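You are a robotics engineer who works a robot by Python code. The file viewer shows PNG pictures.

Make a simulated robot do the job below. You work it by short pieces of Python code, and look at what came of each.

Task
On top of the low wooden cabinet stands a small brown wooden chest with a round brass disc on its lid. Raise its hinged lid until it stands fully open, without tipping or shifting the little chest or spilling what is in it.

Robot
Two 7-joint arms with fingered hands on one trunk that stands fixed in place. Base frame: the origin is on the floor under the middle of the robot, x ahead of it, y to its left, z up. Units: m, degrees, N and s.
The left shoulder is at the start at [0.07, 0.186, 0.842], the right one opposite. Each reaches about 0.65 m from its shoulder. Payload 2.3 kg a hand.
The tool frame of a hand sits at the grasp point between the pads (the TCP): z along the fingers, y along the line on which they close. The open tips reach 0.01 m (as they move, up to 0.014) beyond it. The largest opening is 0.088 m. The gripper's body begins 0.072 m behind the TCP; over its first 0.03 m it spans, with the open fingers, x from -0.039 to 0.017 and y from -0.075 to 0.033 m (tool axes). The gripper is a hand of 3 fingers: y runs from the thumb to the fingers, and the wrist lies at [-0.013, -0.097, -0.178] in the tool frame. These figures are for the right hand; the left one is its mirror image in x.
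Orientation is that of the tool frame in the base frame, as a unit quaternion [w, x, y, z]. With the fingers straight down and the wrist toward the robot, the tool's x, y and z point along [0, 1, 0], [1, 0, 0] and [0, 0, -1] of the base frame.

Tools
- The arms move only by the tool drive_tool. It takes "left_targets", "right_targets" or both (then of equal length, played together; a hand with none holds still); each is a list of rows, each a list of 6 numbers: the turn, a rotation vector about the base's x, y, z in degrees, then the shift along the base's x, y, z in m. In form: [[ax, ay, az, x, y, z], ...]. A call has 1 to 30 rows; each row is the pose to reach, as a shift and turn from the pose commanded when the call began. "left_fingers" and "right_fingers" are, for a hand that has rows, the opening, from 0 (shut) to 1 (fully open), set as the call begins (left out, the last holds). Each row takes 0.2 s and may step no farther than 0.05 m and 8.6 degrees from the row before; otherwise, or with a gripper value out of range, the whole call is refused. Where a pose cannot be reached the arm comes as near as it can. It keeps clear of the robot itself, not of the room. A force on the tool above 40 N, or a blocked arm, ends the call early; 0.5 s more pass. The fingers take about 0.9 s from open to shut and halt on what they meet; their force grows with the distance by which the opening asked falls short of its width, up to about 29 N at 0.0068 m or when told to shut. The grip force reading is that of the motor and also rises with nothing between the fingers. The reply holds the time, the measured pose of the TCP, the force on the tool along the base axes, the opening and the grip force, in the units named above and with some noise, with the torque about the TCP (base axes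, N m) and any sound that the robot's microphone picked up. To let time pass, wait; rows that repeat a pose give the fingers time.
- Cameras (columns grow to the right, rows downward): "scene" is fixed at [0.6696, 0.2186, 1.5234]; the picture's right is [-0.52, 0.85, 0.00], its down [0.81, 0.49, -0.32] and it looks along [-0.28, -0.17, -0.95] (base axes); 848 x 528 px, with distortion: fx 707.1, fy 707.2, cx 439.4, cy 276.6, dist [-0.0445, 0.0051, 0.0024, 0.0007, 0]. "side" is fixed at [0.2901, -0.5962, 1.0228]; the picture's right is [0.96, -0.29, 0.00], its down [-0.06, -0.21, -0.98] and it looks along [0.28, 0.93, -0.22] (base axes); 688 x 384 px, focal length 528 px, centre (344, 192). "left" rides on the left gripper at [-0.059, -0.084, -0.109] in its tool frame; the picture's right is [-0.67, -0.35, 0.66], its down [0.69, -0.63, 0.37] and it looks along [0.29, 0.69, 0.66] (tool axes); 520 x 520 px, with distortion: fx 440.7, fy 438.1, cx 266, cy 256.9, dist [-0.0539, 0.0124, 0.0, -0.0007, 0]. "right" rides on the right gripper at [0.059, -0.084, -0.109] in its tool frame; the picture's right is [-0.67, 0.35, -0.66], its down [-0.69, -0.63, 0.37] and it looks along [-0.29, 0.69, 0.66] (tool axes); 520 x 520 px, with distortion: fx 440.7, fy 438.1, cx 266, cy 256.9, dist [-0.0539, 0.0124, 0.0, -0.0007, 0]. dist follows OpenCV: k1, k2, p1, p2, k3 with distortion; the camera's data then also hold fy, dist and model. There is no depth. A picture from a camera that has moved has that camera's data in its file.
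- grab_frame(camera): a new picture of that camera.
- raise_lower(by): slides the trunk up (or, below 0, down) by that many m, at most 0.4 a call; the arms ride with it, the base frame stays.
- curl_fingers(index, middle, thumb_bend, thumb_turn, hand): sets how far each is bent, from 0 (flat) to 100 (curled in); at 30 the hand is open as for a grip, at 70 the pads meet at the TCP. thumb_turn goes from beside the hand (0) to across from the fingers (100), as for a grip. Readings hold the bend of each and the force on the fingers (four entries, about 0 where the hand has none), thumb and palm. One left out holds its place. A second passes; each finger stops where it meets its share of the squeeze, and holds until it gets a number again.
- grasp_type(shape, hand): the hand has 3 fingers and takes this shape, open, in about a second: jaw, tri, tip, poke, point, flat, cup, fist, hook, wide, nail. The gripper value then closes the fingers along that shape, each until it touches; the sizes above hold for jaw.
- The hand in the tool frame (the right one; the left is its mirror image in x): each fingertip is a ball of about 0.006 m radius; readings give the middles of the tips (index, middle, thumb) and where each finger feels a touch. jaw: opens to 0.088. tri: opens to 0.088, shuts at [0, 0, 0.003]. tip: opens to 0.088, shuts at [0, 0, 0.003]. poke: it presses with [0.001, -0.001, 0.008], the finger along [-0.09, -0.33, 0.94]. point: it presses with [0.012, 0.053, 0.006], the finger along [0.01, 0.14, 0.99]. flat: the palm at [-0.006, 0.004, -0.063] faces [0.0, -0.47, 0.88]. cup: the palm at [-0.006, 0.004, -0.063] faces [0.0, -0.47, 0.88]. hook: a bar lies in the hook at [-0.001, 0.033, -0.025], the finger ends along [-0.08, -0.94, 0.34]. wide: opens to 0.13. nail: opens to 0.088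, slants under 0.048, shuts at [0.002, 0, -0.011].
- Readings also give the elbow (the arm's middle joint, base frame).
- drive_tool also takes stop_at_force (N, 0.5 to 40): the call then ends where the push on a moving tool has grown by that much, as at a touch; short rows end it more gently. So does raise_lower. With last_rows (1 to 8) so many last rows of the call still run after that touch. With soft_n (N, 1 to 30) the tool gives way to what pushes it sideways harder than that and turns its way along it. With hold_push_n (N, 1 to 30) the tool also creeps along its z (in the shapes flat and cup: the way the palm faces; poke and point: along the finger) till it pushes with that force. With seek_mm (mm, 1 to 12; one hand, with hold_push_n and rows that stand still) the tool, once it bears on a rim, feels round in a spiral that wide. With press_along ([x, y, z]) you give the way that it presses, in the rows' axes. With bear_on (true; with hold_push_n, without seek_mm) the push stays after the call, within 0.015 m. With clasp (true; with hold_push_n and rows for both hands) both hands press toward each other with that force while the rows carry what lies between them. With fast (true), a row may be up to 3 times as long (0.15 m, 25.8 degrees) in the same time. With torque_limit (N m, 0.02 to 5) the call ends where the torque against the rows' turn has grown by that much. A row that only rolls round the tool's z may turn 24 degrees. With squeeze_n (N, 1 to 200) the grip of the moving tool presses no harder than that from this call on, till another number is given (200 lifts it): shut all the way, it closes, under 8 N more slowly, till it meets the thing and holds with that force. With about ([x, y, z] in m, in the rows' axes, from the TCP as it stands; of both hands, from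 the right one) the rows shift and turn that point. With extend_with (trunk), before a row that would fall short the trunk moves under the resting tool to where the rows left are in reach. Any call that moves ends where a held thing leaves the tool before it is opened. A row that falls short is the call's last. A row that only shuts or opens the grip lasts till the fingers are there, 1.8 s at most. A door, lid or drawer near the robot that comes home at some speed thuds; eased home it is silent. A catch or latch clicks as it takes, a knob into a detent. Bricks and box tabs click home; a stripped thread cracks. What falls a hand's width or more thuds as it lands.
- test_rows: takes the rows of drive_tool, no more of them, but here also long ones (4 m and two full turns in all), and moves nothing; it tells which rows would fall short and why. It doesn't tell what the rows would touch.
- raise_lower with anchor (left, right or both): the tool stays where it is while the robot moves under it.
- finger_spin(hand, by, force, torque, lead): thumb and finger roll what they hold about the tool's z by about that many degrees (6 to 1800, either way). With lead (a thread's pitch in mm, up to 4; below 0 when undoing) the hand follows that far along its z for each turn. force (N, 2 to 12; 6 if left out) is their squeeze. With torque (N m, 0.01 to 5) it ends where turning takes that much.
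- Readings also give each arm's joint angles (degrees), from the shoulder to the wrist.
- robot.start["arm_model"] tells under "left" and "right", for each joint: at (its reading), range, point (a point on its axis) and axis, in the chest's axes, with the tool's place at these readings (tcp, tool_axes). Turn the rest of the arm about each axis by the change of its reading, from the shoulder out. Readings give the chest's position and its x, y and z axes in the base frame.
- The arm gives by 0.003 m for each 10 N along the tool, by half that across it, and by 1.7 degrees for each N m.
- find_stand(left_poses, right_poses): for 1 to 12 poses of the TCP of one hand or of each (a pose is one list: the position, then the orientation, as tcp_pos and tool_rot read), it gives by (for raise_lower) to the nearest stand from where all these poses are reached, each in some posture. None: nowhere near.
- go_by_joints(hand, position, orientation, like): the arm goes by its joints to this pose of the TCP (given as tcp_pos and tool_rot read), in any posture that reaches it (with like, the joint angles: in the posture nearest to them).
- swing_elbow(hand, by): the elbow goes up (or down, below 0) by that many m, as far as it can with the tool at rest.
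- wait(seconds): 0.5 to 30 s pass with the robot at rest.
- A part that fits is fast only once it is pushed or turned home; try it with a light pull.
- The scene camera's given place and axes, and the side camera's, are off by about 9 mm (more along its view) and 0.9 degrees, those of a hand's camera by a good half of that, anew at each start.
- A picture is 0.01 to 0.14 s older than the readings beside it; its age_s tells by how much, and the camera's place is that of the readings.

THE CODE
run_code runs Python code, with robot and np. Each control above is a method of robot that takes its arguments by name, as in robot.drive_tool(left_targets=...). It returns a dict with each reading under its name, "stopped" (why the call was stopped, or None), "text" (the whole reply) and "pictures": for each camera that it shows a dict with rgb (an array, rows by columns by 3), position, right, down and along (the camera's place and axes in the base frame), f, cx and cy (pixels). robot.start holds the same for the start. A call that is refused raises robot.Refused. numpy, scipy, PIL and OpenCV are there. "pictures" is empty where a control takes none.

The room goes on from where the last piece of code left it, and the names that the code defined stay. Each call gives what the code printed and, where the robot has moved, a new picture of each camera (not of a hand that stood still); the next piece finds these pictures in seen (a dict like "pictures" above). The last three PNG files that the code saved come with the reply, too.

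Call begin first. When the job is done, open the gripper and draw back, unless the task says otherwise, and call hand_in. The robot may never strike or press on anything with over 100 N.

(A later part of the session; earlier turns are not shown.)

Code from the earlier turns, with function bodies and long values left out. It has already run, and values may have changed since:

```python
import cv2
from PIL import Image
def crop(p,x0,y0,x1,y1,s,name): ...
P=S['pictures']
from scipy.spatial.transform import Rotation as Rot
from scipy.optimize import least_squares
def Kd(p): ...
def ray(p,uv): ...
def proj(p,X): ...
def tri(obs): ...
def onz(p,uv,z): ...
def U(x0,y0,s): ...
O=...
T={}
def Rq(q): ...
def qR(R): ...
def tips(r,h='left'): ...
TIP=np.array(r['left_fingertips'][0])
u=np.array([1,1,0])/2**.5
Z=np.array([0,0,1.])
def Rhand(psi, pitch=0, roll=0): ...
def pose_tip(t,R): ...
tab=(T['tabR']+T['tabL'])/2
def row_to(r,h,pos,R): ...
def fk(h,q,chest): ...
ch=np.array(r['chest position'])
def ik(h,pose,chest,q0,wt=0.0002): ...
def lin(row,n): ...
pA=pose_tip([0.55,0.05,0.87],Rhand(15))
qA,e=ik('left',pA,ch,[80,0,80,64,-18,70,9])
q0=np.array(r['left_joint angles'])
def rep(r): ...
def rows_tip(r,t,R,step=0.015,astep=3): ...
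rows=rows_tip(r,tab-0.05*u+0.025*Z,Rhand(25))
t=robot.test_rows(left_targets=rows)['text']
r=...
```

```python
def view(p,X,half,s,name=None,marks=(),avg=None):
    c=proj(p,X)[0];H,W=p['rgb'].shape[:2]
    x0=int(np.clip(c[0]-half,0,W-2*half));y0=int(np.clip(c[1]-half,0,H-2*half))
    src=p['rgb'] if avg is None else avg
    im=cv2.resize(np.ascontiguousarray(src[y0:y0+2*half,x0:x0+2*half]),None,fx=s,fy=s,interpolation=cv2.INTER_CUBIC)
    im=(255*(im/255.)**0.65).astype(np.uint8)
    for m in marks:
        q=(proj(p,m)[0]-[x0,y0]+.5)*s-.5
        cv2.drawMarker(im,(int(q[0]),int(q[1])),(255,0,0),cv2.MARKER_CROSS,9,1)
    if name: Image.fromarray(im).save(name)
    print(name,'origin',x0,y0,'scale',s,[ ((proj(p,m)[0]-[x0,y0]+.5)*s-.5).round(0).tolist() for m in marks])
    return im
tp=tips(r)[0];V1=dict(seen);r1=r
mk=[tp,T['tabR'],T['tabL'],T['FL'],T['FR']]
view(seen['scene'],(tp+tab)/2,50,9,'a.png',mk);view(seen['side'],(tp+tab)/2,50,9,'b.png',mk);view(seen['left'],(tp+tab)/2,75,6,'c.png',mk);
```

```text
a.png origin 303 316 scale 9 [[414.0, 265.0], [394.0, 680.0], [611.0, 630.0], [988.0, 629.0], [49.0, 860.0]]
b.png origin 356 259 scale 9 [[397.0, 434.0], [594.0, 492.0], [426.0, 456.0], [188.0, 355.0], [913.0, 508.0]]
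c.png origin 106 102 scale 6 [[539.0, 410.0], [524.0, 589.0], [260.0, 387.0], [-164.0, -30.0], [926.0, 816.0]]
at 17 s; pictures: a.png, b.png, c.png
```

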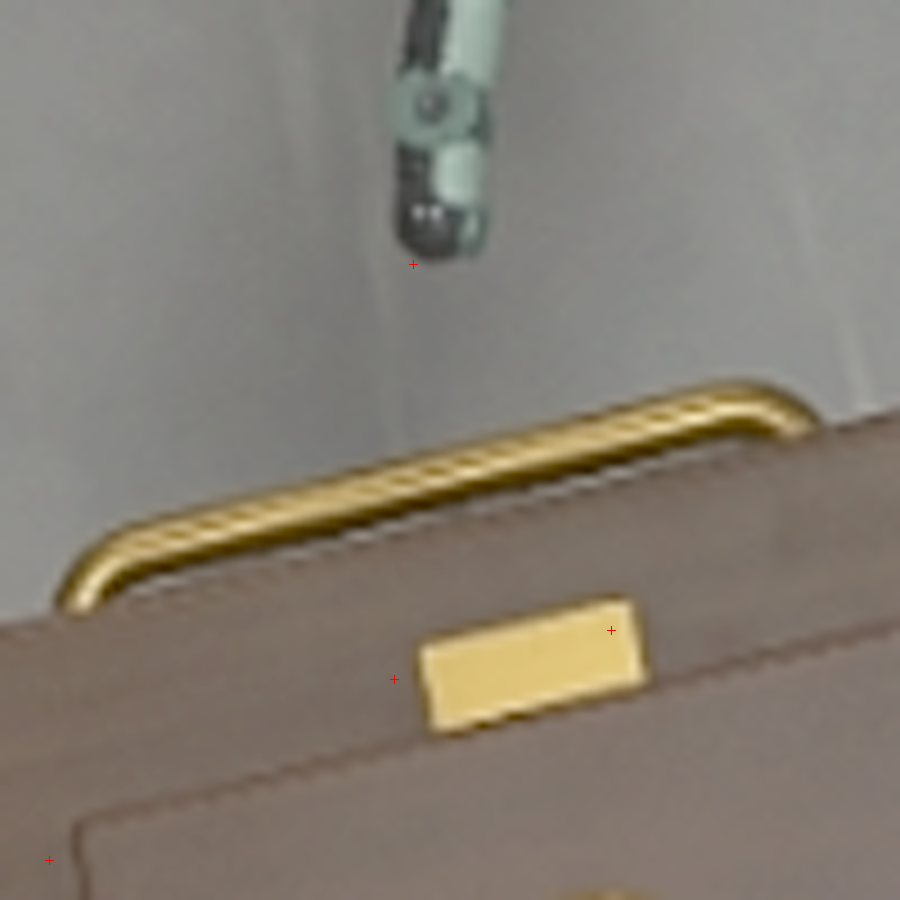

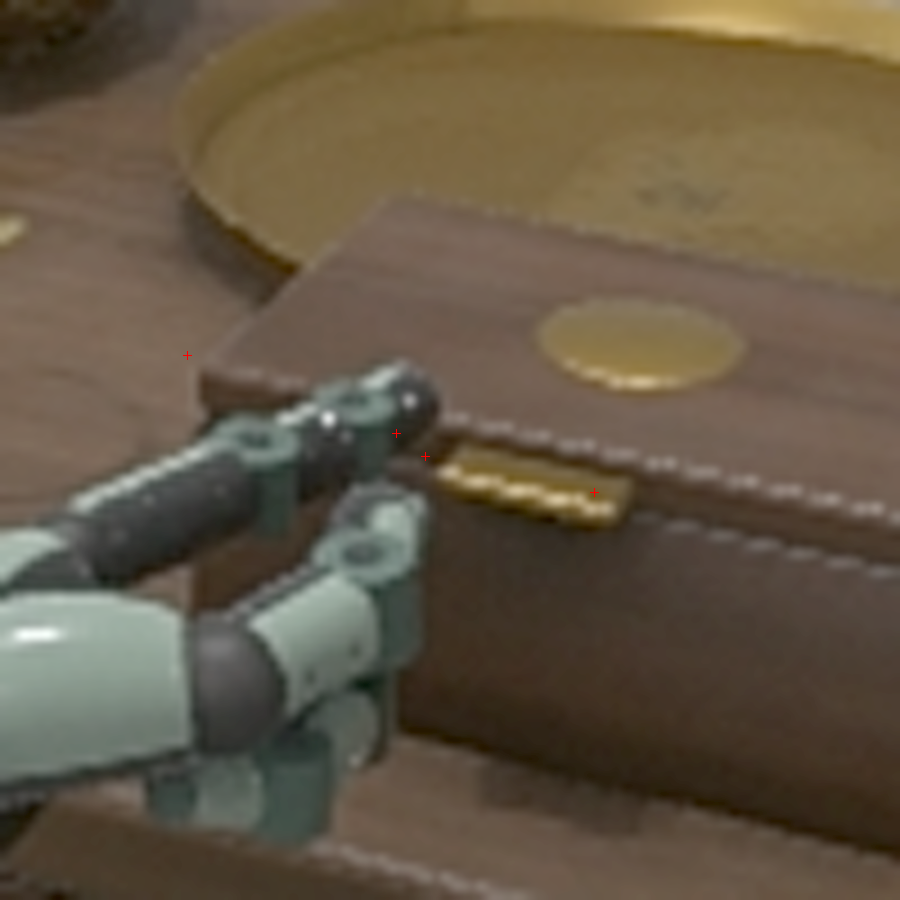

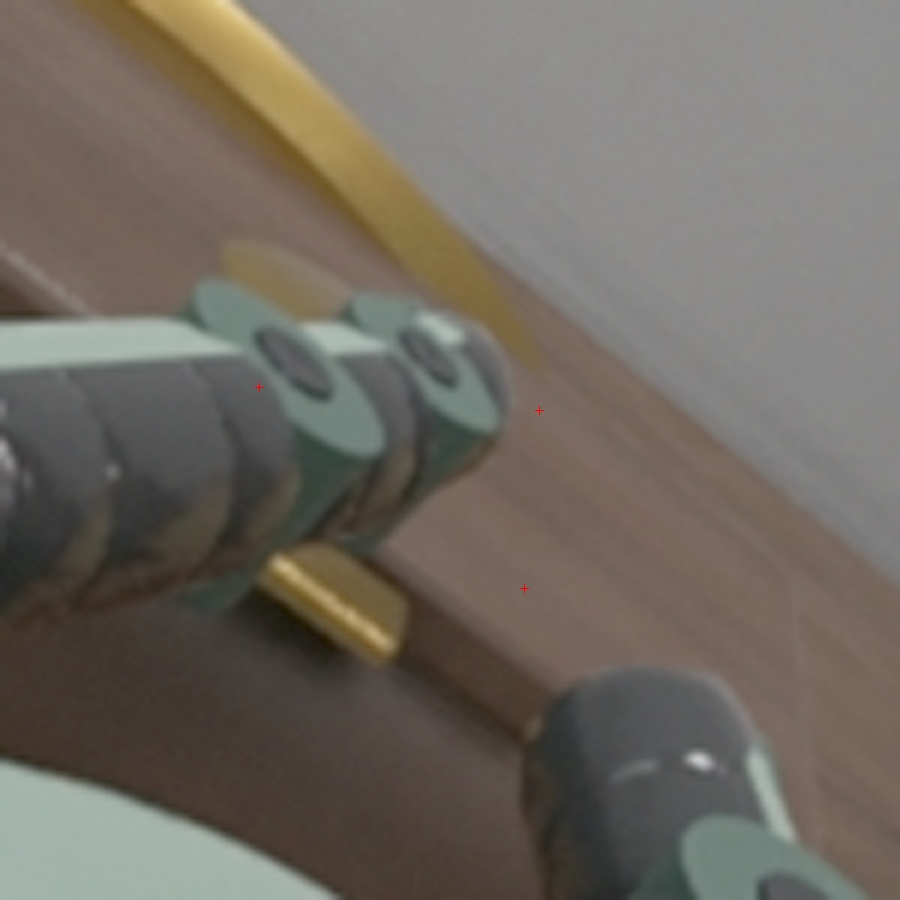

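```python
def corr(p,e):
    A=np.stack([p['right'],p['down'],p['along']],1)
    A2=A@Rot.from_rotvec(e[3:]).as_matrix()
    q=dict(p);q['position']=p['position']+A@e[:3];q['right'],q['down'],q['along']=A2.T;return q
OBS=[] # cam name, pic, key or 3D point, uv, sigma
for k,o in O.items():
    for n,uv in o.items(): OBS.append((n,P[n],k,uv,0.7))
a2=U(303,316,9);b2=U(356,259,9);c2=U(106,102,6)
OBS+=[('scene',V1['scene'],tp,a2(437,222),0.5),('side',V1['side'],tp,b2(402,402),0.5),('left',V1['left'],tp,c2(435,393),2),
      ('left',V1['left'],'tabR',c2(385,640),2),('left',V1['left'],'FL',(92,87),2)]
def model(m):
    cx,cy,yaw,W,D,zt,zb,tl,tw,tz=m
    uu=np.array([np.cos(yaw),np.sin(yaw),0]);ww=np.array([uu[1],-uu[0],0]);c=np.array([cx,cy,0])
    d={'FR':c-uu*D/2+ww*W/2+Z*zt,'FL':c-uu*D/2-ww*W/2+Z*zt,'BL':c+uu*D/2-ww*W/2+Z*zt,'BR':c+uu*D/2+ww*W/2+Z*zt,'disc':c+Z*(zt+0.0005),
       'tabR':c-uu*(D/2+tl)+ww*tw/2+Z*tz,'tabL':c-uu*(D/2+tl)-ww*tw/2+Z*tz,'bFL':c-uu*D/2-ww*W/2+Z*zb,'bFR':c-uu*D/2+ww*W/2+Z*zb}
    return d
CN=['scene','side','left']
def res(x):
    d=model(x[:10]);E={n:x[10+6*i:16+6*i] for i,n in enumerate(CN)};out=[]
    for n,p,k,uv,s in OBS:
        X=d[k] if isinstance(k,str) else k
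        out+=list((proj(corr(p,E[n]),X)[0]-uv)/s)
    for n in CN:
        f=0.6 if n=='left' else 1
        out+=list(E[n]/(f*np.array([.005,.005,.008,.009,.009,.009])))
    return np.array(out)
x0=np.r_[0.633,0.099,np.pi/4,.126,.086,.687,.625,.012,.03,.683,np.zeros(18)]
def fit():
    global E,M,MM
    s=least_squares(res,x0,x_scale=0.01);MM=s.x[:10];M=model(MM);E={n:s.x[10+6*i:16+6*i] for i,n in enumerate(CN)}
    print(MM,np.degrees(MM[2]));print(E);print(s.fun.round(1));print(np.sqrt(np.diag(np.linalg.inv(s.jac.T@s.jac)))[:10])
fit();print(M)
```

```text
[0.6355 0.0994 0.7947 0.1275 0.0874 0.6841 0.625  0.013  0.0287 0.6778] 45.53065651590138
{'scene': array([ 0.001 ,  0.0004, -0.0106, -0.0048, -0.0041, -0.0016]), 'side': array([-0.0004,  0.0108, -0.0028,  0.0105, -0.0028, -0.01  ]), 'left': array([ 0.006 ,  0.0032, -0.0034, -0.0007, -0.0044, -0.0059])}
[-0.8 -0.1  0.3 -1.5 -0.6 -0.8 -0.5 -0.7  0.2 -2.  -1.9 -1.7  0.5 -0.2 -0.3 -0.7 -0.2 -0.8  0.   0.7  0.3 -0.8  1.2  0.4 -0.  -0.   0.3 -1.2  0.3
 -0.9 -0.2  0.7 -0.8  1.3  0.2  2.  -0.8 -0.3  0.7  1.2  0.7  1.1  0.2 -0.4 -0.5 -1.1 -1.  -0.6  0.9  1.9  1.3 -0.2 -0.   3.2  3.7 -1.8  5.8 -2.6
 -9.4  5.1  0.2  0.1 -1.3 -0.5 -0.5 -0.2 -0.1  2.2 -0.4  1.2 -0.3 -1.1  2.   1.1 -0.7 -0.1 -0.8 -1.1]
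[0.0007 0.0007 0.0047 0.0007 0.0006 0.0008 0.0011 0.0005 0.0007 0.0009]
{'FR': array([0.6503, 0.0235, 0.6841]), 'FL': array([0.5593, 0.1128, 0.6841]), 'BL': array([0.6206, 0.1752, 0.6841]), 'BR': array([0.7116, 0.0859, 0.6841]), 'disc': array([0.6355, 0.0994, 0.6846]), 'tabR': array([0.606 , 0.0488, 0.6778]), 'tabL': array([0.5855, 0.069 , 0.6778]), 'bFL': array([0.5593, 0.1128, 0.625 ]), 'bFR': array([0.6503, 0.0235, 0.625 ])}
at 17 s; pictures: none, as the robot has not moved
```

```python
OBS.pop();fit()
tab=(M['tabR']+M['tabL'])/2;print(tab)
rows=rows_tip(r,tab-0.025*u-0.012*Z,Rhand(25),step=0.005)
t=robot.test_rows(left_targets=rows)['text'];print(t)
if 'every row' in t:
    r=robot.drive_tool(left_targets=rows+rows[-1:]*2,stop_at_force=4);rep(r);print(r['left_elbow'])
def look(r,X=None,extra=()):
    tp=tips(r)[0];X=tp if X is None else X
    pics={n:robot.grab_frame(camera=n)['pictures'][n] for n in CN}
    mk=[tp,M['tabR'],M['tabL'],M['FL'],M['FR'],M['BL'],M['BR'],M['bFL'],M['bFR']]+list(extra)
    view(corr(pics['scene'],E['scene']),X,75,6,'a.png',mk);view(corr(pics['side'],E['side']),X,75,6,'b.png',mk);view(corr(pics['left'],E['left']),tp,150,3,'c.png',mk)
    return pics
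V2=look(r,tab);r2=r
```

```text
[0.6346 0.099  0.7888 0.1274 0.0873 0.6787 0.621  0.0128 0.0291 0.6758] 45.192598629774245
{'scene': array([ 0.    ,  0.0012, -0.0073, -0.0044, -0.0027, -0.001 ]), 'side': array([ 0.0008,  0.0032,  0.0024, -0.0027, -0.0021,  0.0015]), 'left': array([ 0.0053, -0.    ,  0.0047, -0.0048,  0.0061,  0.0046])}
[-0.2 -0.3  0.   0.4 -0.2 -0.8 -0.2 -0.  -0.1 -0.1 -0.6  0.2  0.3  0.3 -0.4 -0.1  0.1  0.7  0.1  0.2  0.4 -0.4  0.5  0.3  0.2  0.1  0.1 -0.1  0.6
 -0.1 -0.3  0.5 -0.8  0.3 -0.5  0.  -0.4 -0.5  0.3  0.1  0.1  0.2  0.4  0.1 -0.2 -0.7 -0.8 -0.3  0.4  0.7  0.2 -0.1  0.6  0.1 -0.2 -0.6  0.8  0.3
  0.   0.2 -0.9 -0.5 -0.3 -0.1  0.2  0.6  0.3 -0.3 -0.2  0.2  1.8 -0.   1.  -0.9  1.1  0.8]
[0.0007 0.0007 0.0047 0.0007 0.0006 0.0009 0.0012 0.0005 0.0007 0.0009]
[0.5948 0.0589 0.6758]
every row is in reach
left fingertips at the last pose, as now bent (base frame): [[0.577, 0.042, 0.663], [0.516, -0.025, 0.645], [0.553, -0.006, 0.667]]
stop None tip [0.5759 0.0415 0.6625] F [-0.1, 0.3, 0.1] [0.22, -0.03, 0.05] ff [0.0, 0.1, 0.0, 0.0, 0.1, 0.0] loc [-0.0096, 0.0793, -0.0192] q [87.3, -10.1, 62.3, 67.6, 8.1, 90.0, 26.2]
[0.2892, 0.1277, 0.7324]
a.png origin 285 309 scale 6 [[444.0, 347.0], [387.0, 474.0], [527.0, 440.0], [777.0, 441.0], [157.0, 592.0], [879.0, 872.0], [241.0, 1032.0], [787.0, 489.0], [205.0, 631.0]]
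b.png origin 338 234 scale 6 [[413.0, 570.0], [514.0, 490.0], [402.0, 465.0], [241.0, 396.0], [729.0, 500.0], [370.0, 280.0], [823.0, 367.0], [238.0, 602.0], [718.0, 720.0]]
c.png origin 24 18 scale 3 [[452.0, 451.0], [600.0, 407.0], [450.0, 282.0], [198.0, 28.0], [822.0, 555.0], [310.0, 34.0], [764.0, 429.0], [-5.0, 332.0], [614.0, 773.0]]
at 20 s; pictures: scene, left, side, a.png, b.png, c.png
```

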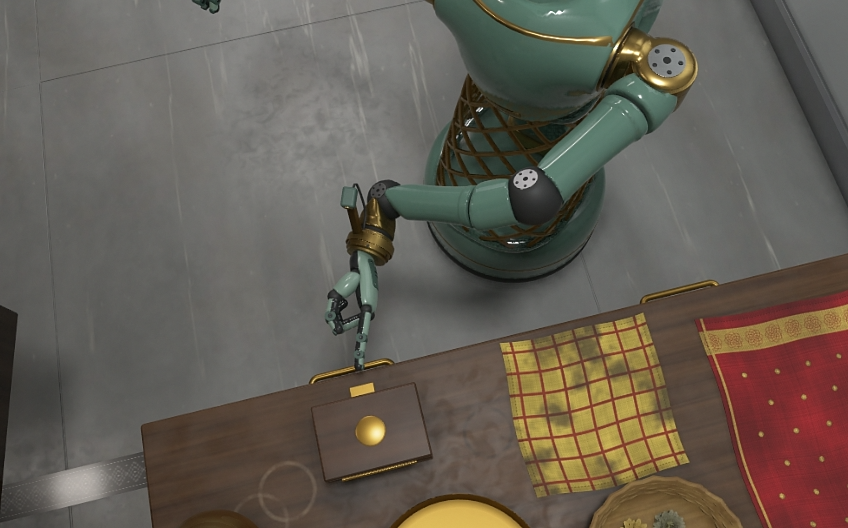

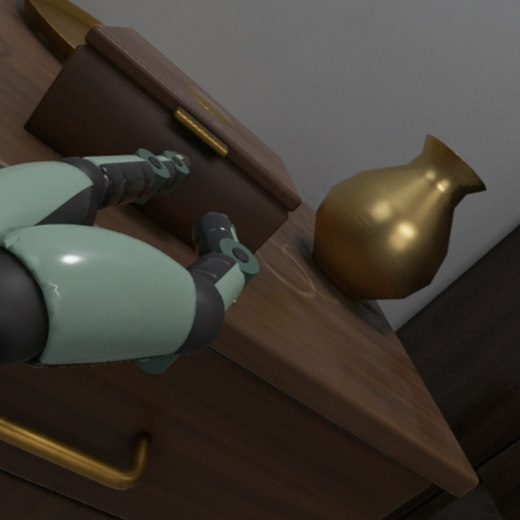

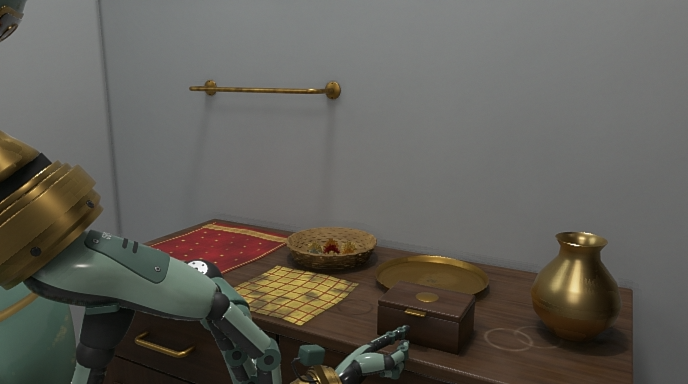

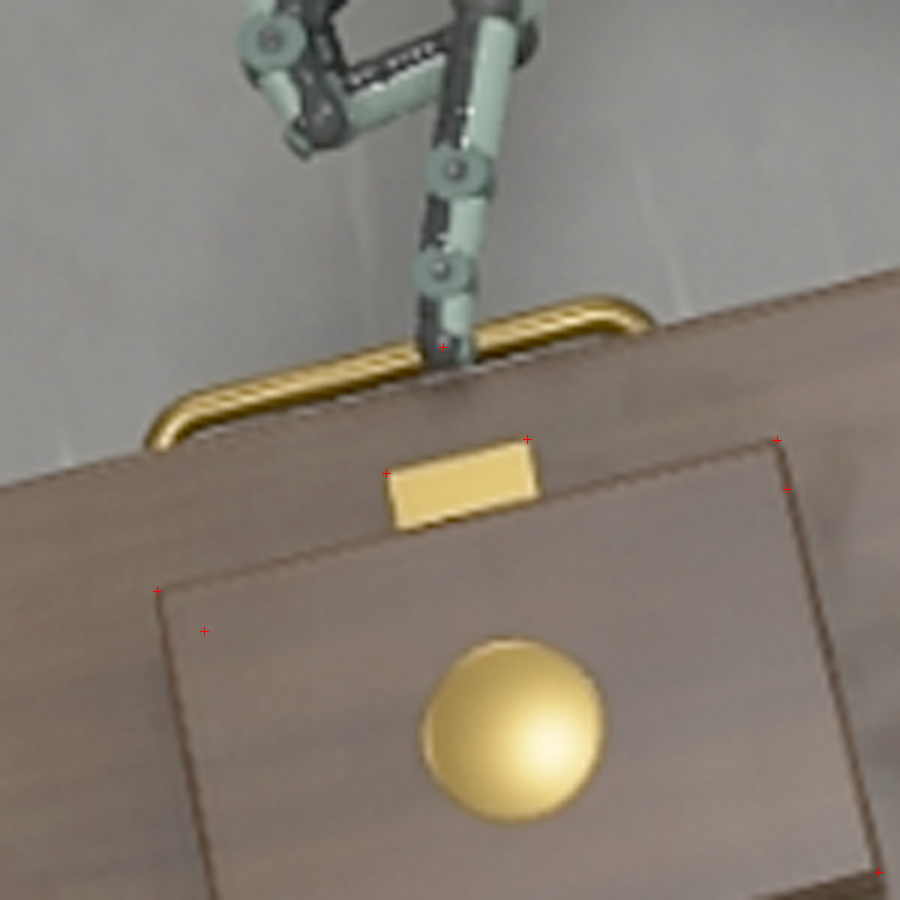

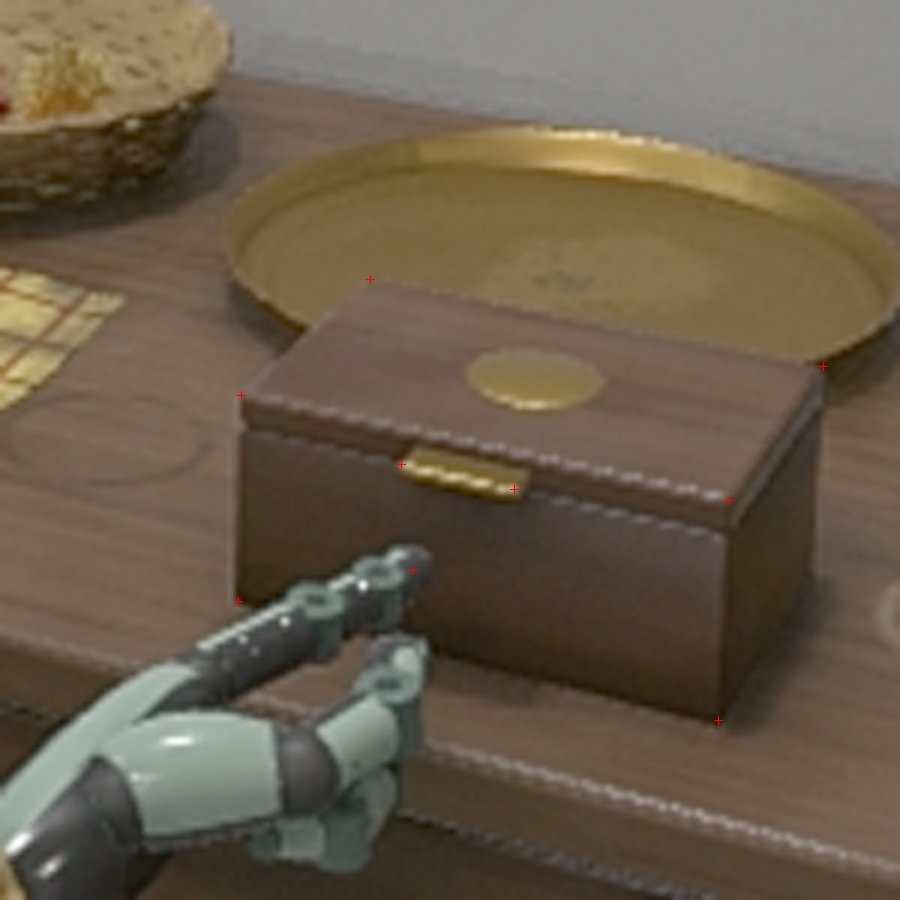

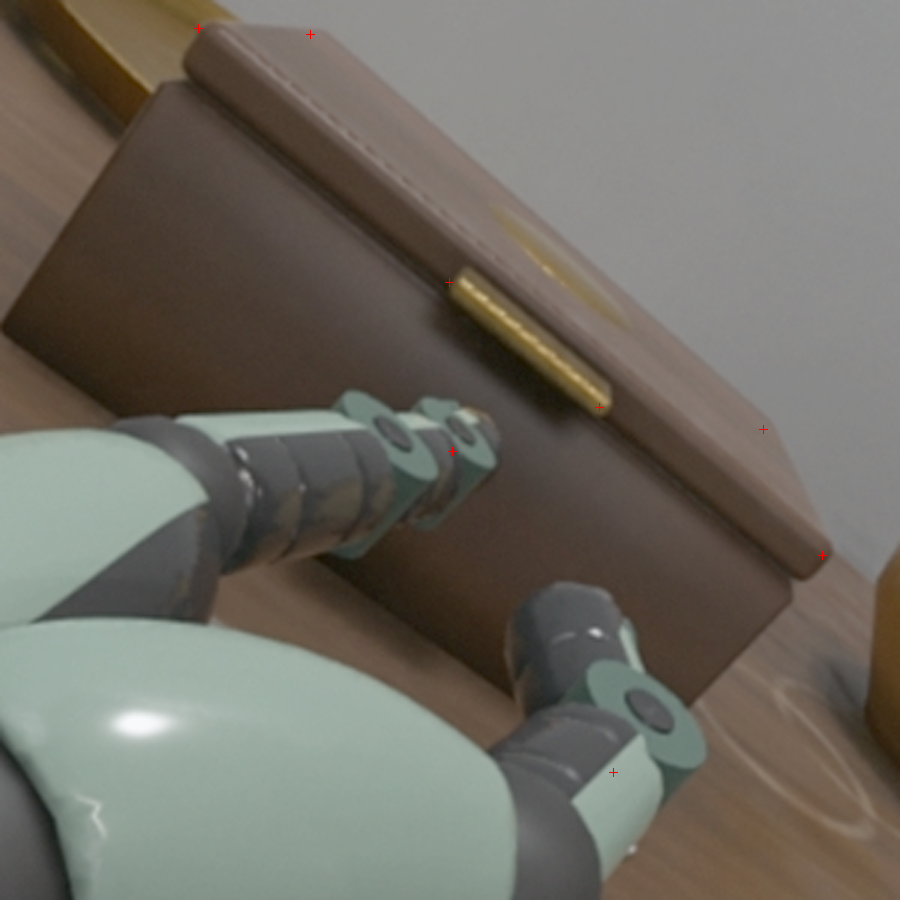

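```python
a3=U(285,309,6);b3=U(338,234,6);c3=U(24,18,3);tp2=tips(r2)[0]
OBS+=[('scene',V2['scene'],tp2,a3(447,347),0.5),('side',V2['side'],tp2,b3(409,568),0.5)]
OBS+=[('left',V2['left'],k,c3(*uv),1.5) for k,uv in dict(tabL=(459,278),tabR=(607,403),FL=(207,17),FR=(833,550),bFL=(2,328),BL=(320,28),BR=(772,422)).items()]
fit()
u=np.array([np.cos(MM[2]),np.sin(MM[2]),0]);w=np.array([u[1],-u[0],0])
tab=(M['tabR']+M['tabL'])/2;print(tab)
C=np.array([MM[0],MM[1],0]);D=MM[4]
def loc(X): X=np.array(X)-C;return np.array([X@u,X@w,X[2]])
print('tab',loc(tab),'front',-D/2,'tip',loc(tips(r)[0]))
tgt=tab+0.003*u-0.0125*Z
rows=rows_tip(r,tgt,Rhand(25),step=0.003)
r=robot.drive_tool(left_targets=rows+rows[-1:]*2,stop_at_force=2.5);rep(r);print(loc(tips(r)[0]))
V3=look(r,tab)
```

```text
[0.6349 0.0988 0.7895 0.1274 0.0873 0.6797 0.6216 0.0127 0.029  0.6763] 45.23716396934155
{'scene': array([ 0.0007,  0.001 , -0.0074, -0.0046, -0.0038, -0.0003]), 'side': array([ 0.0006,  0.0049,  0.0004, -0.    , -0.0024, -0.0019]), 'left': array([ 0.0044,  0.0005,  0.0053, -0.0032,  0.0076,  0.0026])}
[-0.3 -0.2 -0.1 -0.1 -0.2 -1.1 -0.2 -0.2 -0.  -0.6 -0.5 -0.1  0.4  0.1 -0.4 -0.3 -0.1  0.5  0.1  0.3  0.2 -0.4  0.4  0.   0.2  0.1  0.1 -0.4  0.5
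 -0.4 -0.2  0.6 -0.9  0.2 -0.3  0.3 -0.5 -0.4  0.4  0.   0.4  0.2  0.4 -0.1 -0.1 -0.4 -1.  -0.3  0.4  1.   0.8 -0.1  0.2  0.3  0.5 -1.1  1.7 -0.2
 -0.4 -0.1  0.7  1.1 -0.3  0.1 -0.   0.1  0.3  0.5 -0.4  0.2 -0.3 -0.4 -0.6  0.1 -0.5  0.9  0.1  0.2 -0.9 -0.5 -0.4 -0.   0.1  1.   0.  -0.  -0.3
 -0.2  1.5  0.2  1.1 -0.6  1.4  0.5]
[0.0005 0.0006 0.0037 0.0006 0.0006 0.0006 0.0008 0.0005 0.0006 0.0006]
[0.5952 0.0587 0.6763]
tab [-0.0564 -0.      0.6763] front -0.0436436314523567 tip [-0.0822 -0.0015  0.6625]
stop None tip [0.5985 0.0591 0.6635] F [0.5, -0.8, -0.3] [0.23, 0.01, -0.21] ff [0.0, 0.0, 0.0, 0.0, 0.0, 0.0] loc [-0.0096, 0.0793, -0.0192] q [88.0, -6.9, 61.8, 65.3, 7.6, 84.1, 26.6]
[-0.0538  0.0021  0.6635]
a.png origin 285 309 scale 6 [[456.0, 483.0], [387.0, 475.0], [527.0, 440.0], [777.0, 440.0], [157.0, 592.0], [880.0, 872.0], [240.0, 1032.0], [787.0, 489.0], [205.0, 632.0]]
b.png origin 338 234 scale 6 [[468.0, 523.0], [514.0, 489.0], [402.0, 465.0], [241.0, 393.0], [729.0, 498.0], [370.0, 279.0], [823.0, 367.0], [238.0, 601.0], [717.0, 720.0]]
c.png origin 24 21 scale 3 [[453.0, 453.0], [582.0, 446.0], [408.0, 305.0], [115.0, 4.0], [837.0, 604.0], [265.0, 11.0], [768.0, 447.0], [-113.0, 357.0], [600.0, 844.0]]
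at 23 s; pictures: scene, left, side, a.png, b.png, c.png
```

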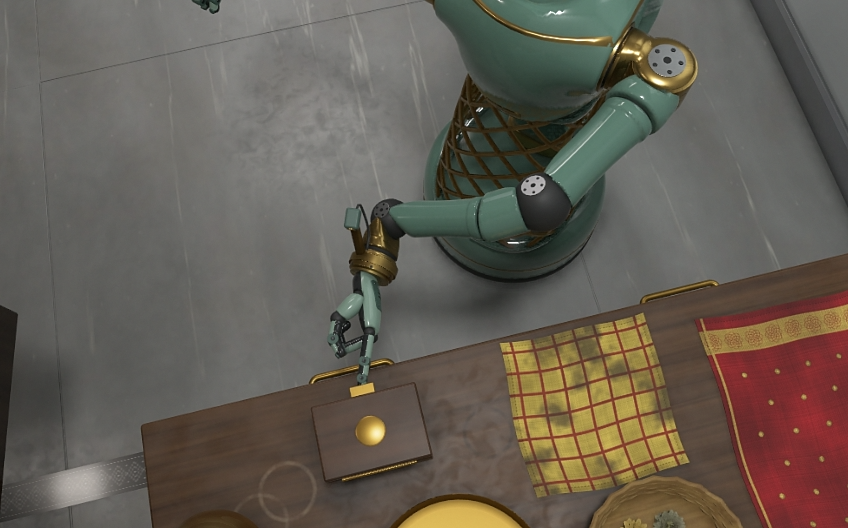

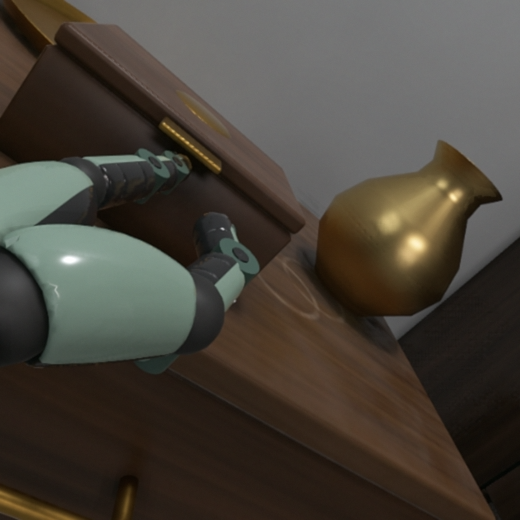

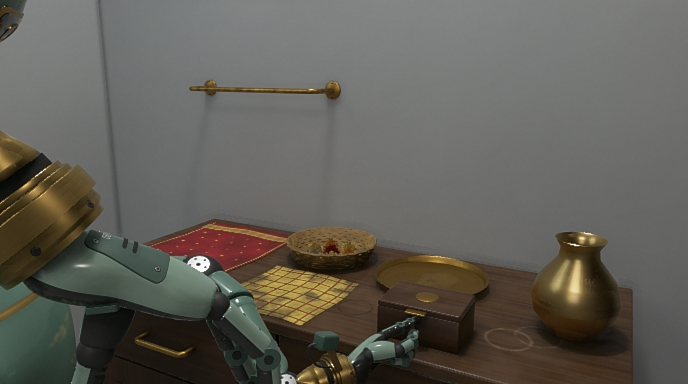

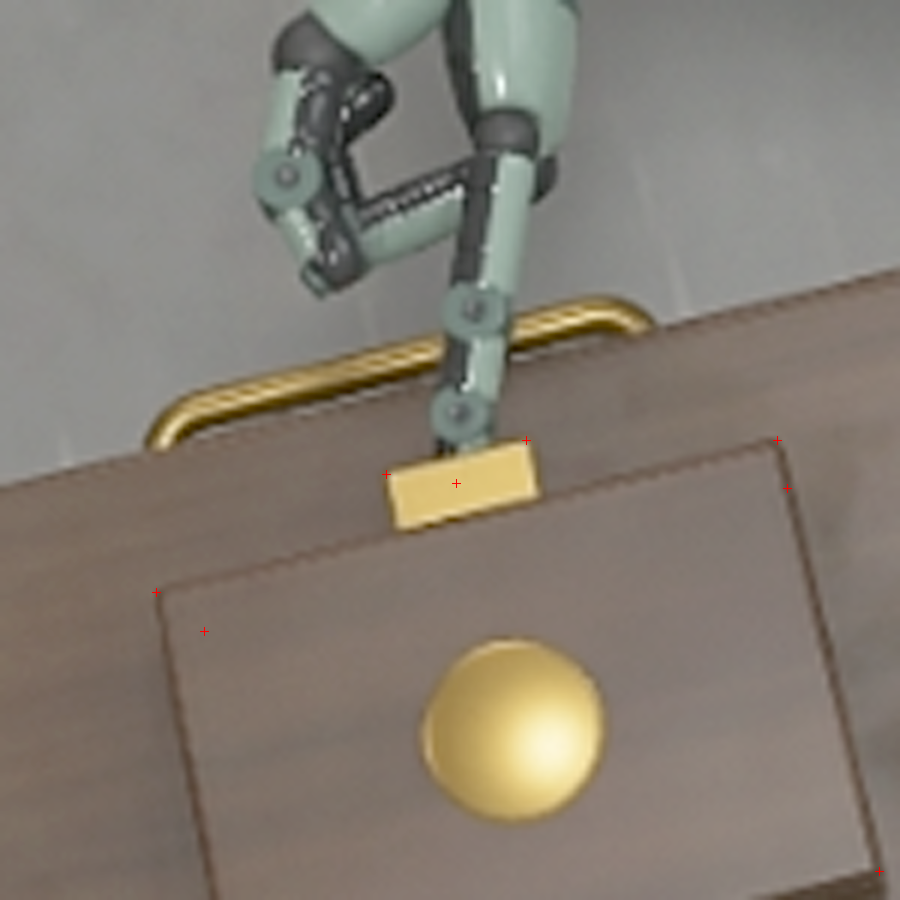

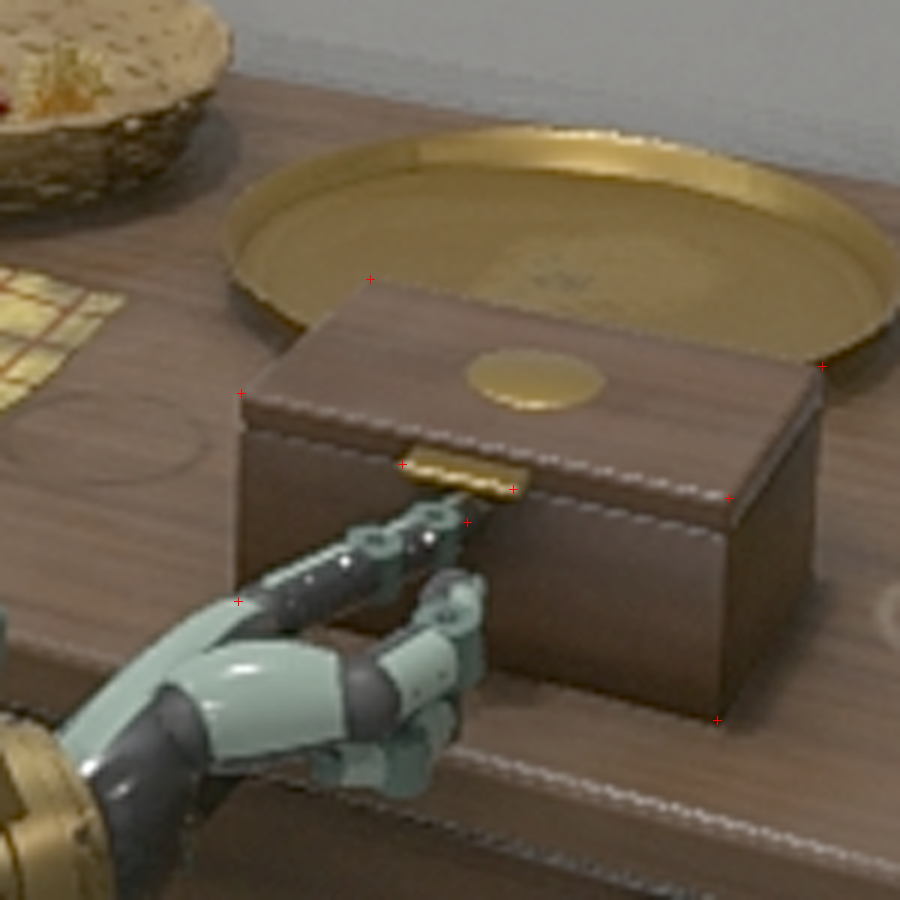

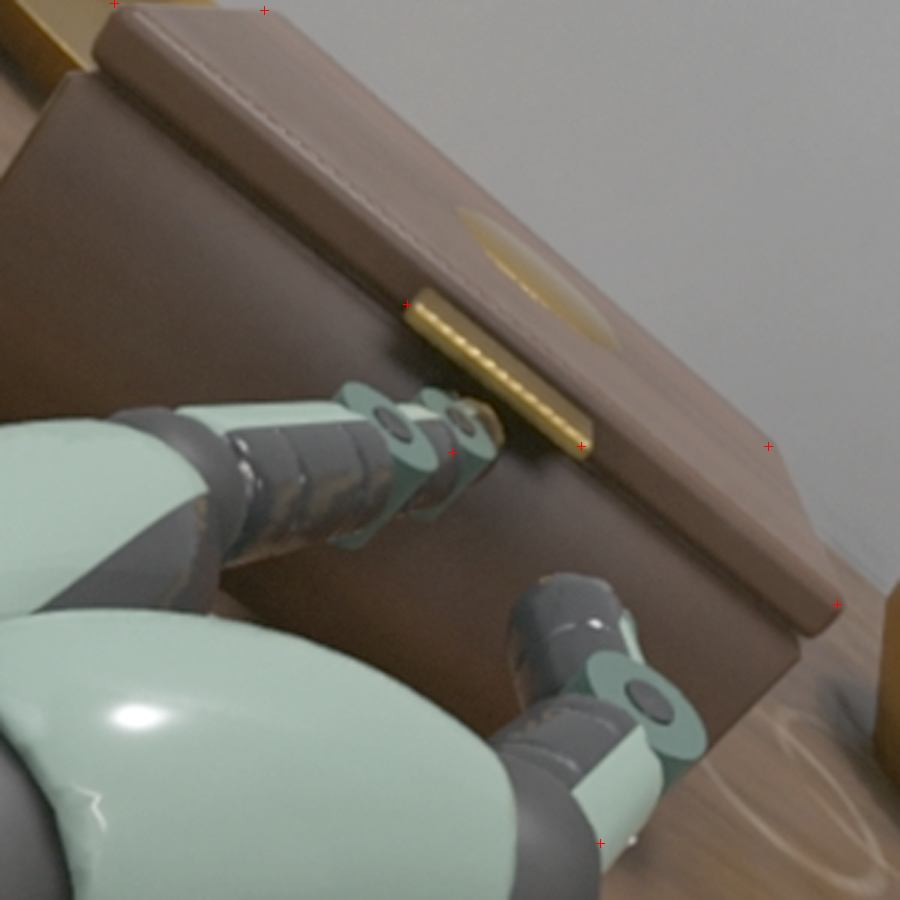

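```python
H=np.array([0.0445,0.672])
def lidpt(th,rr,h,ww=0.):
    t=np.radians(th);return C+u*(H[0]-rr*np.cos(t)+h*np.sin(t))+w*ww+Z*(H[1]+rr*np.sin(t)+h*np.cos(t))
def path_rows(r,pts,Rs):
    R0=Rq(r['left_tool_rot']);p0=np.array(r['left_tcp_pos']);lc=np.array(r['left_fingertips'][0])
    return [list((R*R0.inv()).as_rotvec(degrees=True))+list(p-R.apply(lc)-p0) for p,R in zip(pts,Rs)]
ths=np.arange(-2,9.1,1)
pts=[lidpt(t,0.0968,-0.0035,0.001) for t in ths]
rows=path_rows(r,pts,[Rhand(25)]*len(pts));print(np.array(rows)[[0,-1]])
r=robot.drive_tool(left_targets=rows+rows[-1:]*3,stop_at_force=3);rep(r);print(loc(tips(r)[0]))
def lidmarks(th): return [lidpt(th,H[0]+D/2,MM[5]-H[1],s*MM[3]/2) for s in(-1,1)]+[lidpt(th,H[0]+D/2+MM[7],MM[9]-H[1],s*MM[8]/2) for s in(-1,1)]
def look2(r,th,extra=()):
    tp=tips(r)[0];X=C+Z*0.70
    pics={n:robot.grab_frame(camera=n)['pictures'][n] for n in CN}
    mk=[tp]+lidmarks(th)+[M['bFL'],M['bFR']]+[M[k]+Z*(H[1]-MM[5]) for k in('FL','FR','BL','BR')]+list(extra)
    view(corr(pics['scene'],E['scene']),X,90,5,'a.png',mk);view(corr(pics['side'],E['side']),X,75,6,'b.png',mk);view(corr(pics['left'],E['left']),tp,150,3,'c.png',mk)
    return pics
V4=look2(r,9)
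```

```text
[[ 0.1253 -0.1918  0.1274  0.0006  0.0019  0.0014]
 [ 0.1253 -0.1918  0.1274  0.0009  0.0023  0.02  ]]
stop None tip [0.6002 0.0624 0.6855] F [0.0, 0.6, 0.6] [-0.35, -0.18, -0.35] ff [0.2, 0.0, 0.0, 0.0, 0.0, 0.0] loc [-0.0099, 0.0792, -0.0198] q [91.3, -5.5, 63.3, 68.4, 9.4, 84.7, 24.8]
[-0.0502  0.001   0.6855]
a.png origin 278 338 scale 5 [[413.0, 255.0], [683.0, 221.0], [157.0, 349.0], [470.0, 218.0], [351.0, 247.0], [691.0, 262.0], [206.0, 381.0], [684.0, 227.0], [171.0, 353.0], [768.0, 584.0], [240.0, 717.0]]
b.png origin 352 209 scale 6 [[387.0, 583.0], [162.0, 490.0], [651.0, 591.0], [323.0, 552.0], [435.0, 576.0], [154.0, 751.0], [633.0, 870.0], [157.0, 571.0], [643.0, 678.0], [286.0, 455.0], [737.0, 544.0]]
c.png origin 31 15 scale 3 [[453.0, 453.0], [87.0, 63.0], [806.0, 651.0], [386.0, 349.0], [560.0, 489.0], [-192.0, 488.0], [521.0, 945.0], [-9.0, 201.0], [716.0, 749.0], [170.0, 151.0], [675.0, 561.0]]
at 26 s; pictures: scene, left, side, a.png, b.png, c.png
```

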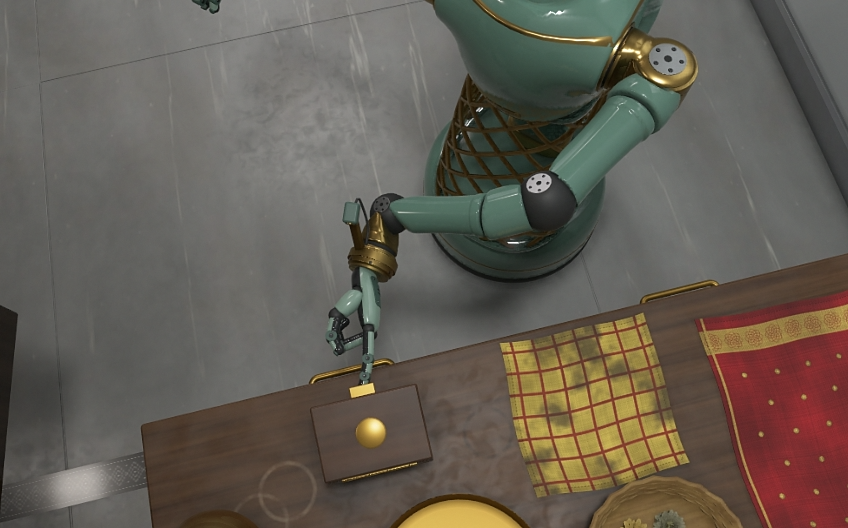

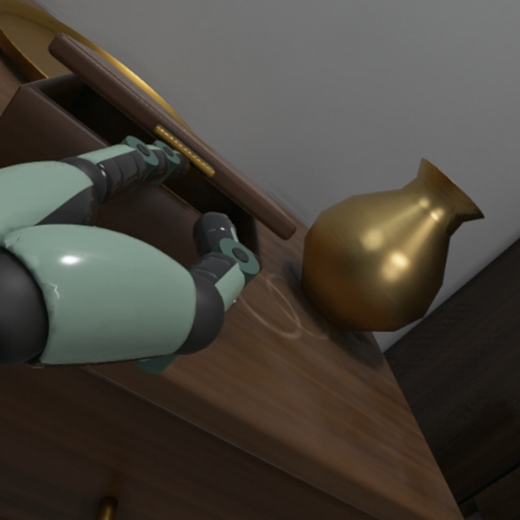

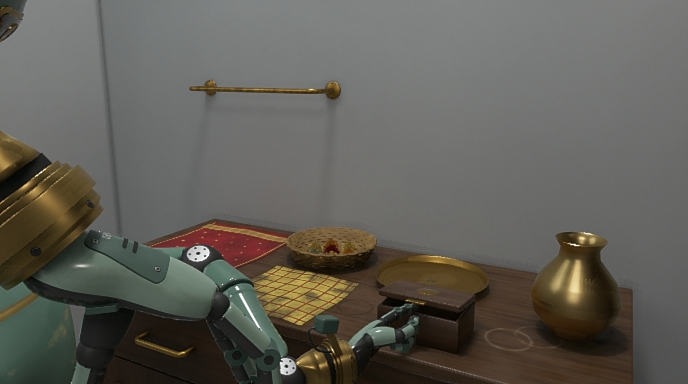

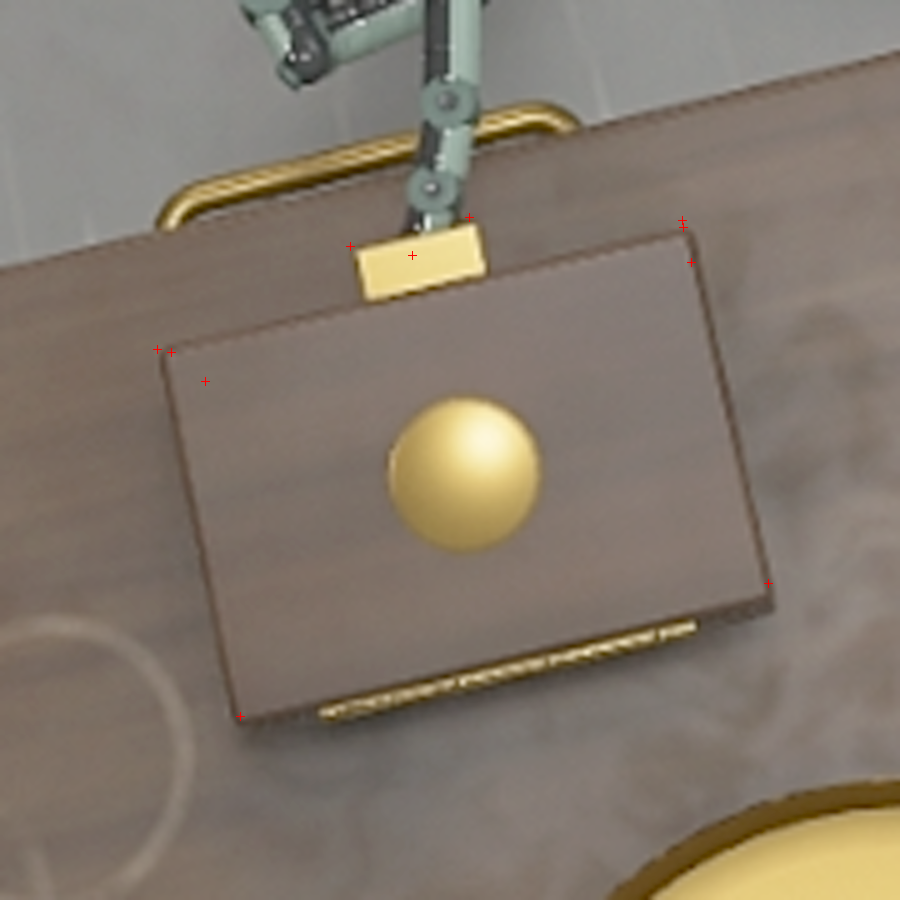

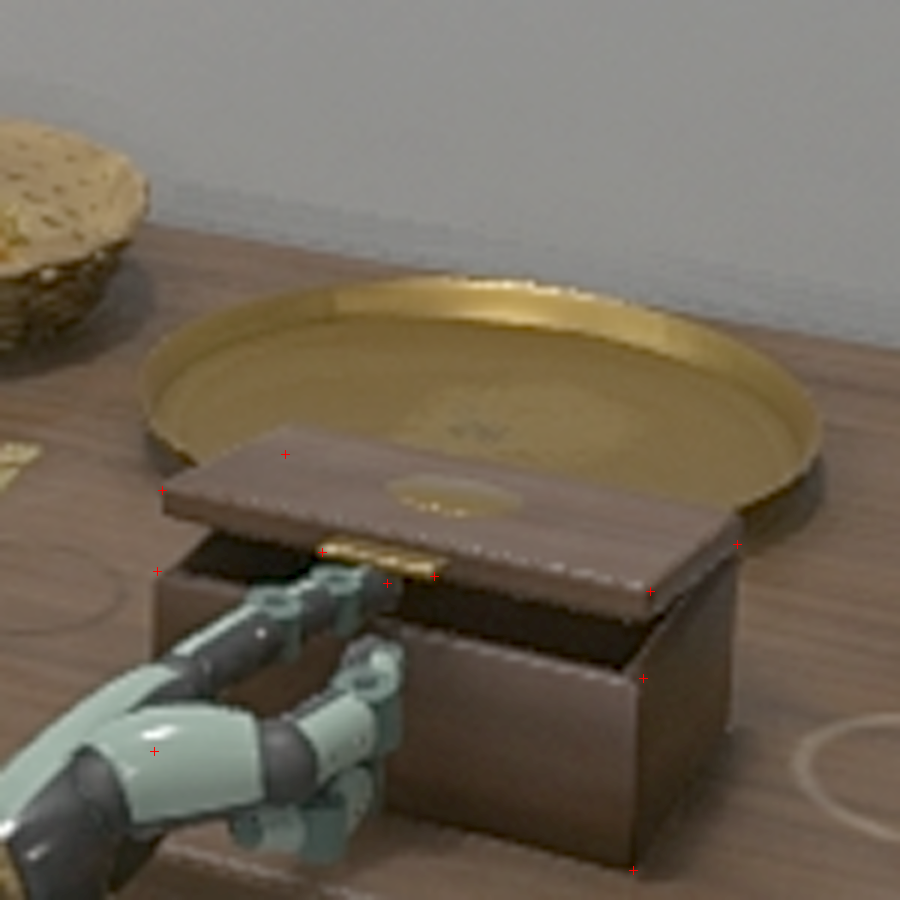

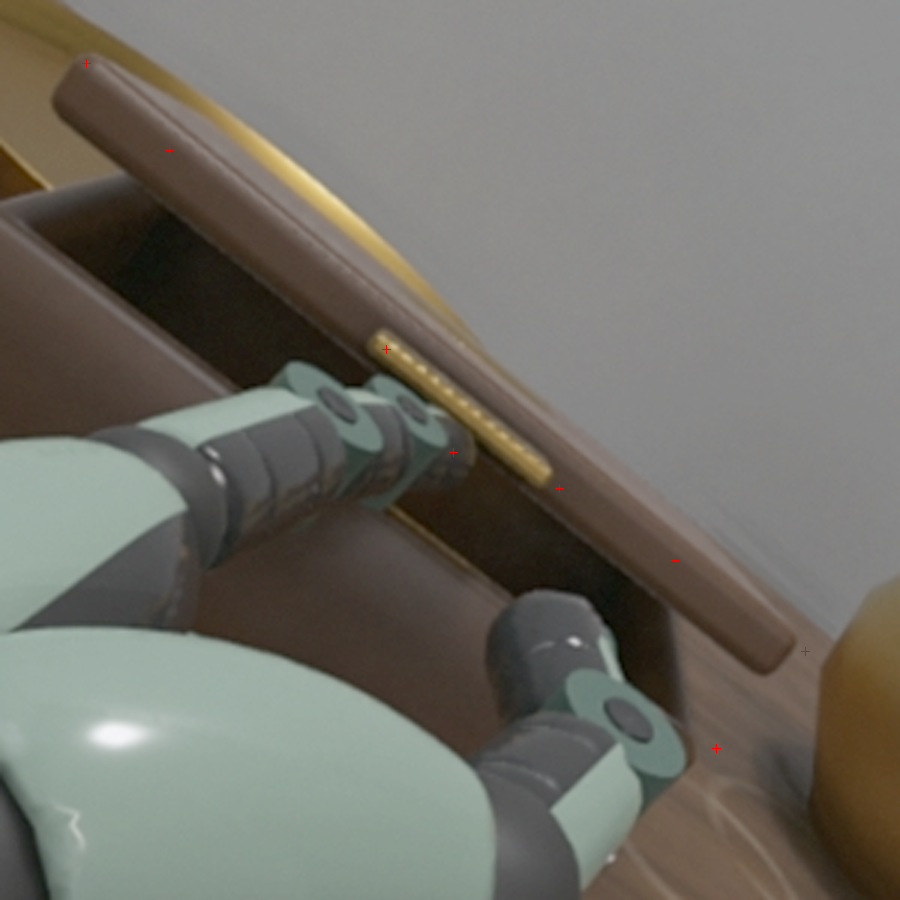

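```python
ths=np.arange(10,40.1,1.5)
pts=[lidpt(t,0.095,-0.0035,0.001) for t in ths]
rows=path_rows(r,pts,[Rhand(25)]*len(pts))
t=robot.test_rows(left_targets=rows)['text'];print(t)
if 'every row' in t:
    r=robot.drive_tool(left_targets=rows+rows[-1:]*3,stop_at_force=3);rep(r);print(loc(tips(r)[0]),loc(pts[-1]))
V5=look2(r,40)
```

```text
every row is in reach
left fingertips at the last pose, as now bent (base frame): [[0.612, 0.078, 0.73], [0.553, 0.01, 0.711], [0.589, 0.029, 0.734]]
stop None tip [0.614  0.0781 0.7301] F [0.4, 0.6, -0.7] [0.22, -0.24, 0.13] ff [0.3, 0.1, 0.1, 0.0, 0.0, 0.1] loc [-0.0096, 0.0815, -0.0198] q [97.6, -2.3, 65.9, 69.4, 13.0, 81.5, 20.1]
[-0.0294 -0.0003  0.7301] [-0.0305  0.001   0.7304]
a.png origin 278 338 scale 5 [[415.0, 310.0], [699.0, 288.0], [143.0, 425.0], [472.0, 285.0], [345.0, 316.0], [691.0, 262.0], [206.0, 381.0], [684.0, 227.0], [171.0, 353.0], [768.0, 584.0], [240.0, 717.0]]
b.png origin 352 209 scale 6 [[418.0, 383.0], [202.0, 311.0], [686.0, 397.0], [364.0, 336.0], [475.0, 356.0], [154.0, 751.0], [633.0, 870.0], [157.0, 571.0], [643.0, 678.0], [286.0, 455.0], [737.0, 544.0]]
c.png origin 23 14 scale 3 [[454.0, 451.0], [89.0, 93.0], [796.0, 664.0], [413.0, 328.0], [583.0, 467.0], [-405.0, 776.0], [363.0, 1188.0], [-243.0, 507.0], [549.0, 1005.0], [20.0, 364.0], [558.0, 750.0]]
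at 31 s; pictures: scene, left, side, a.png, b.png, c.png
```

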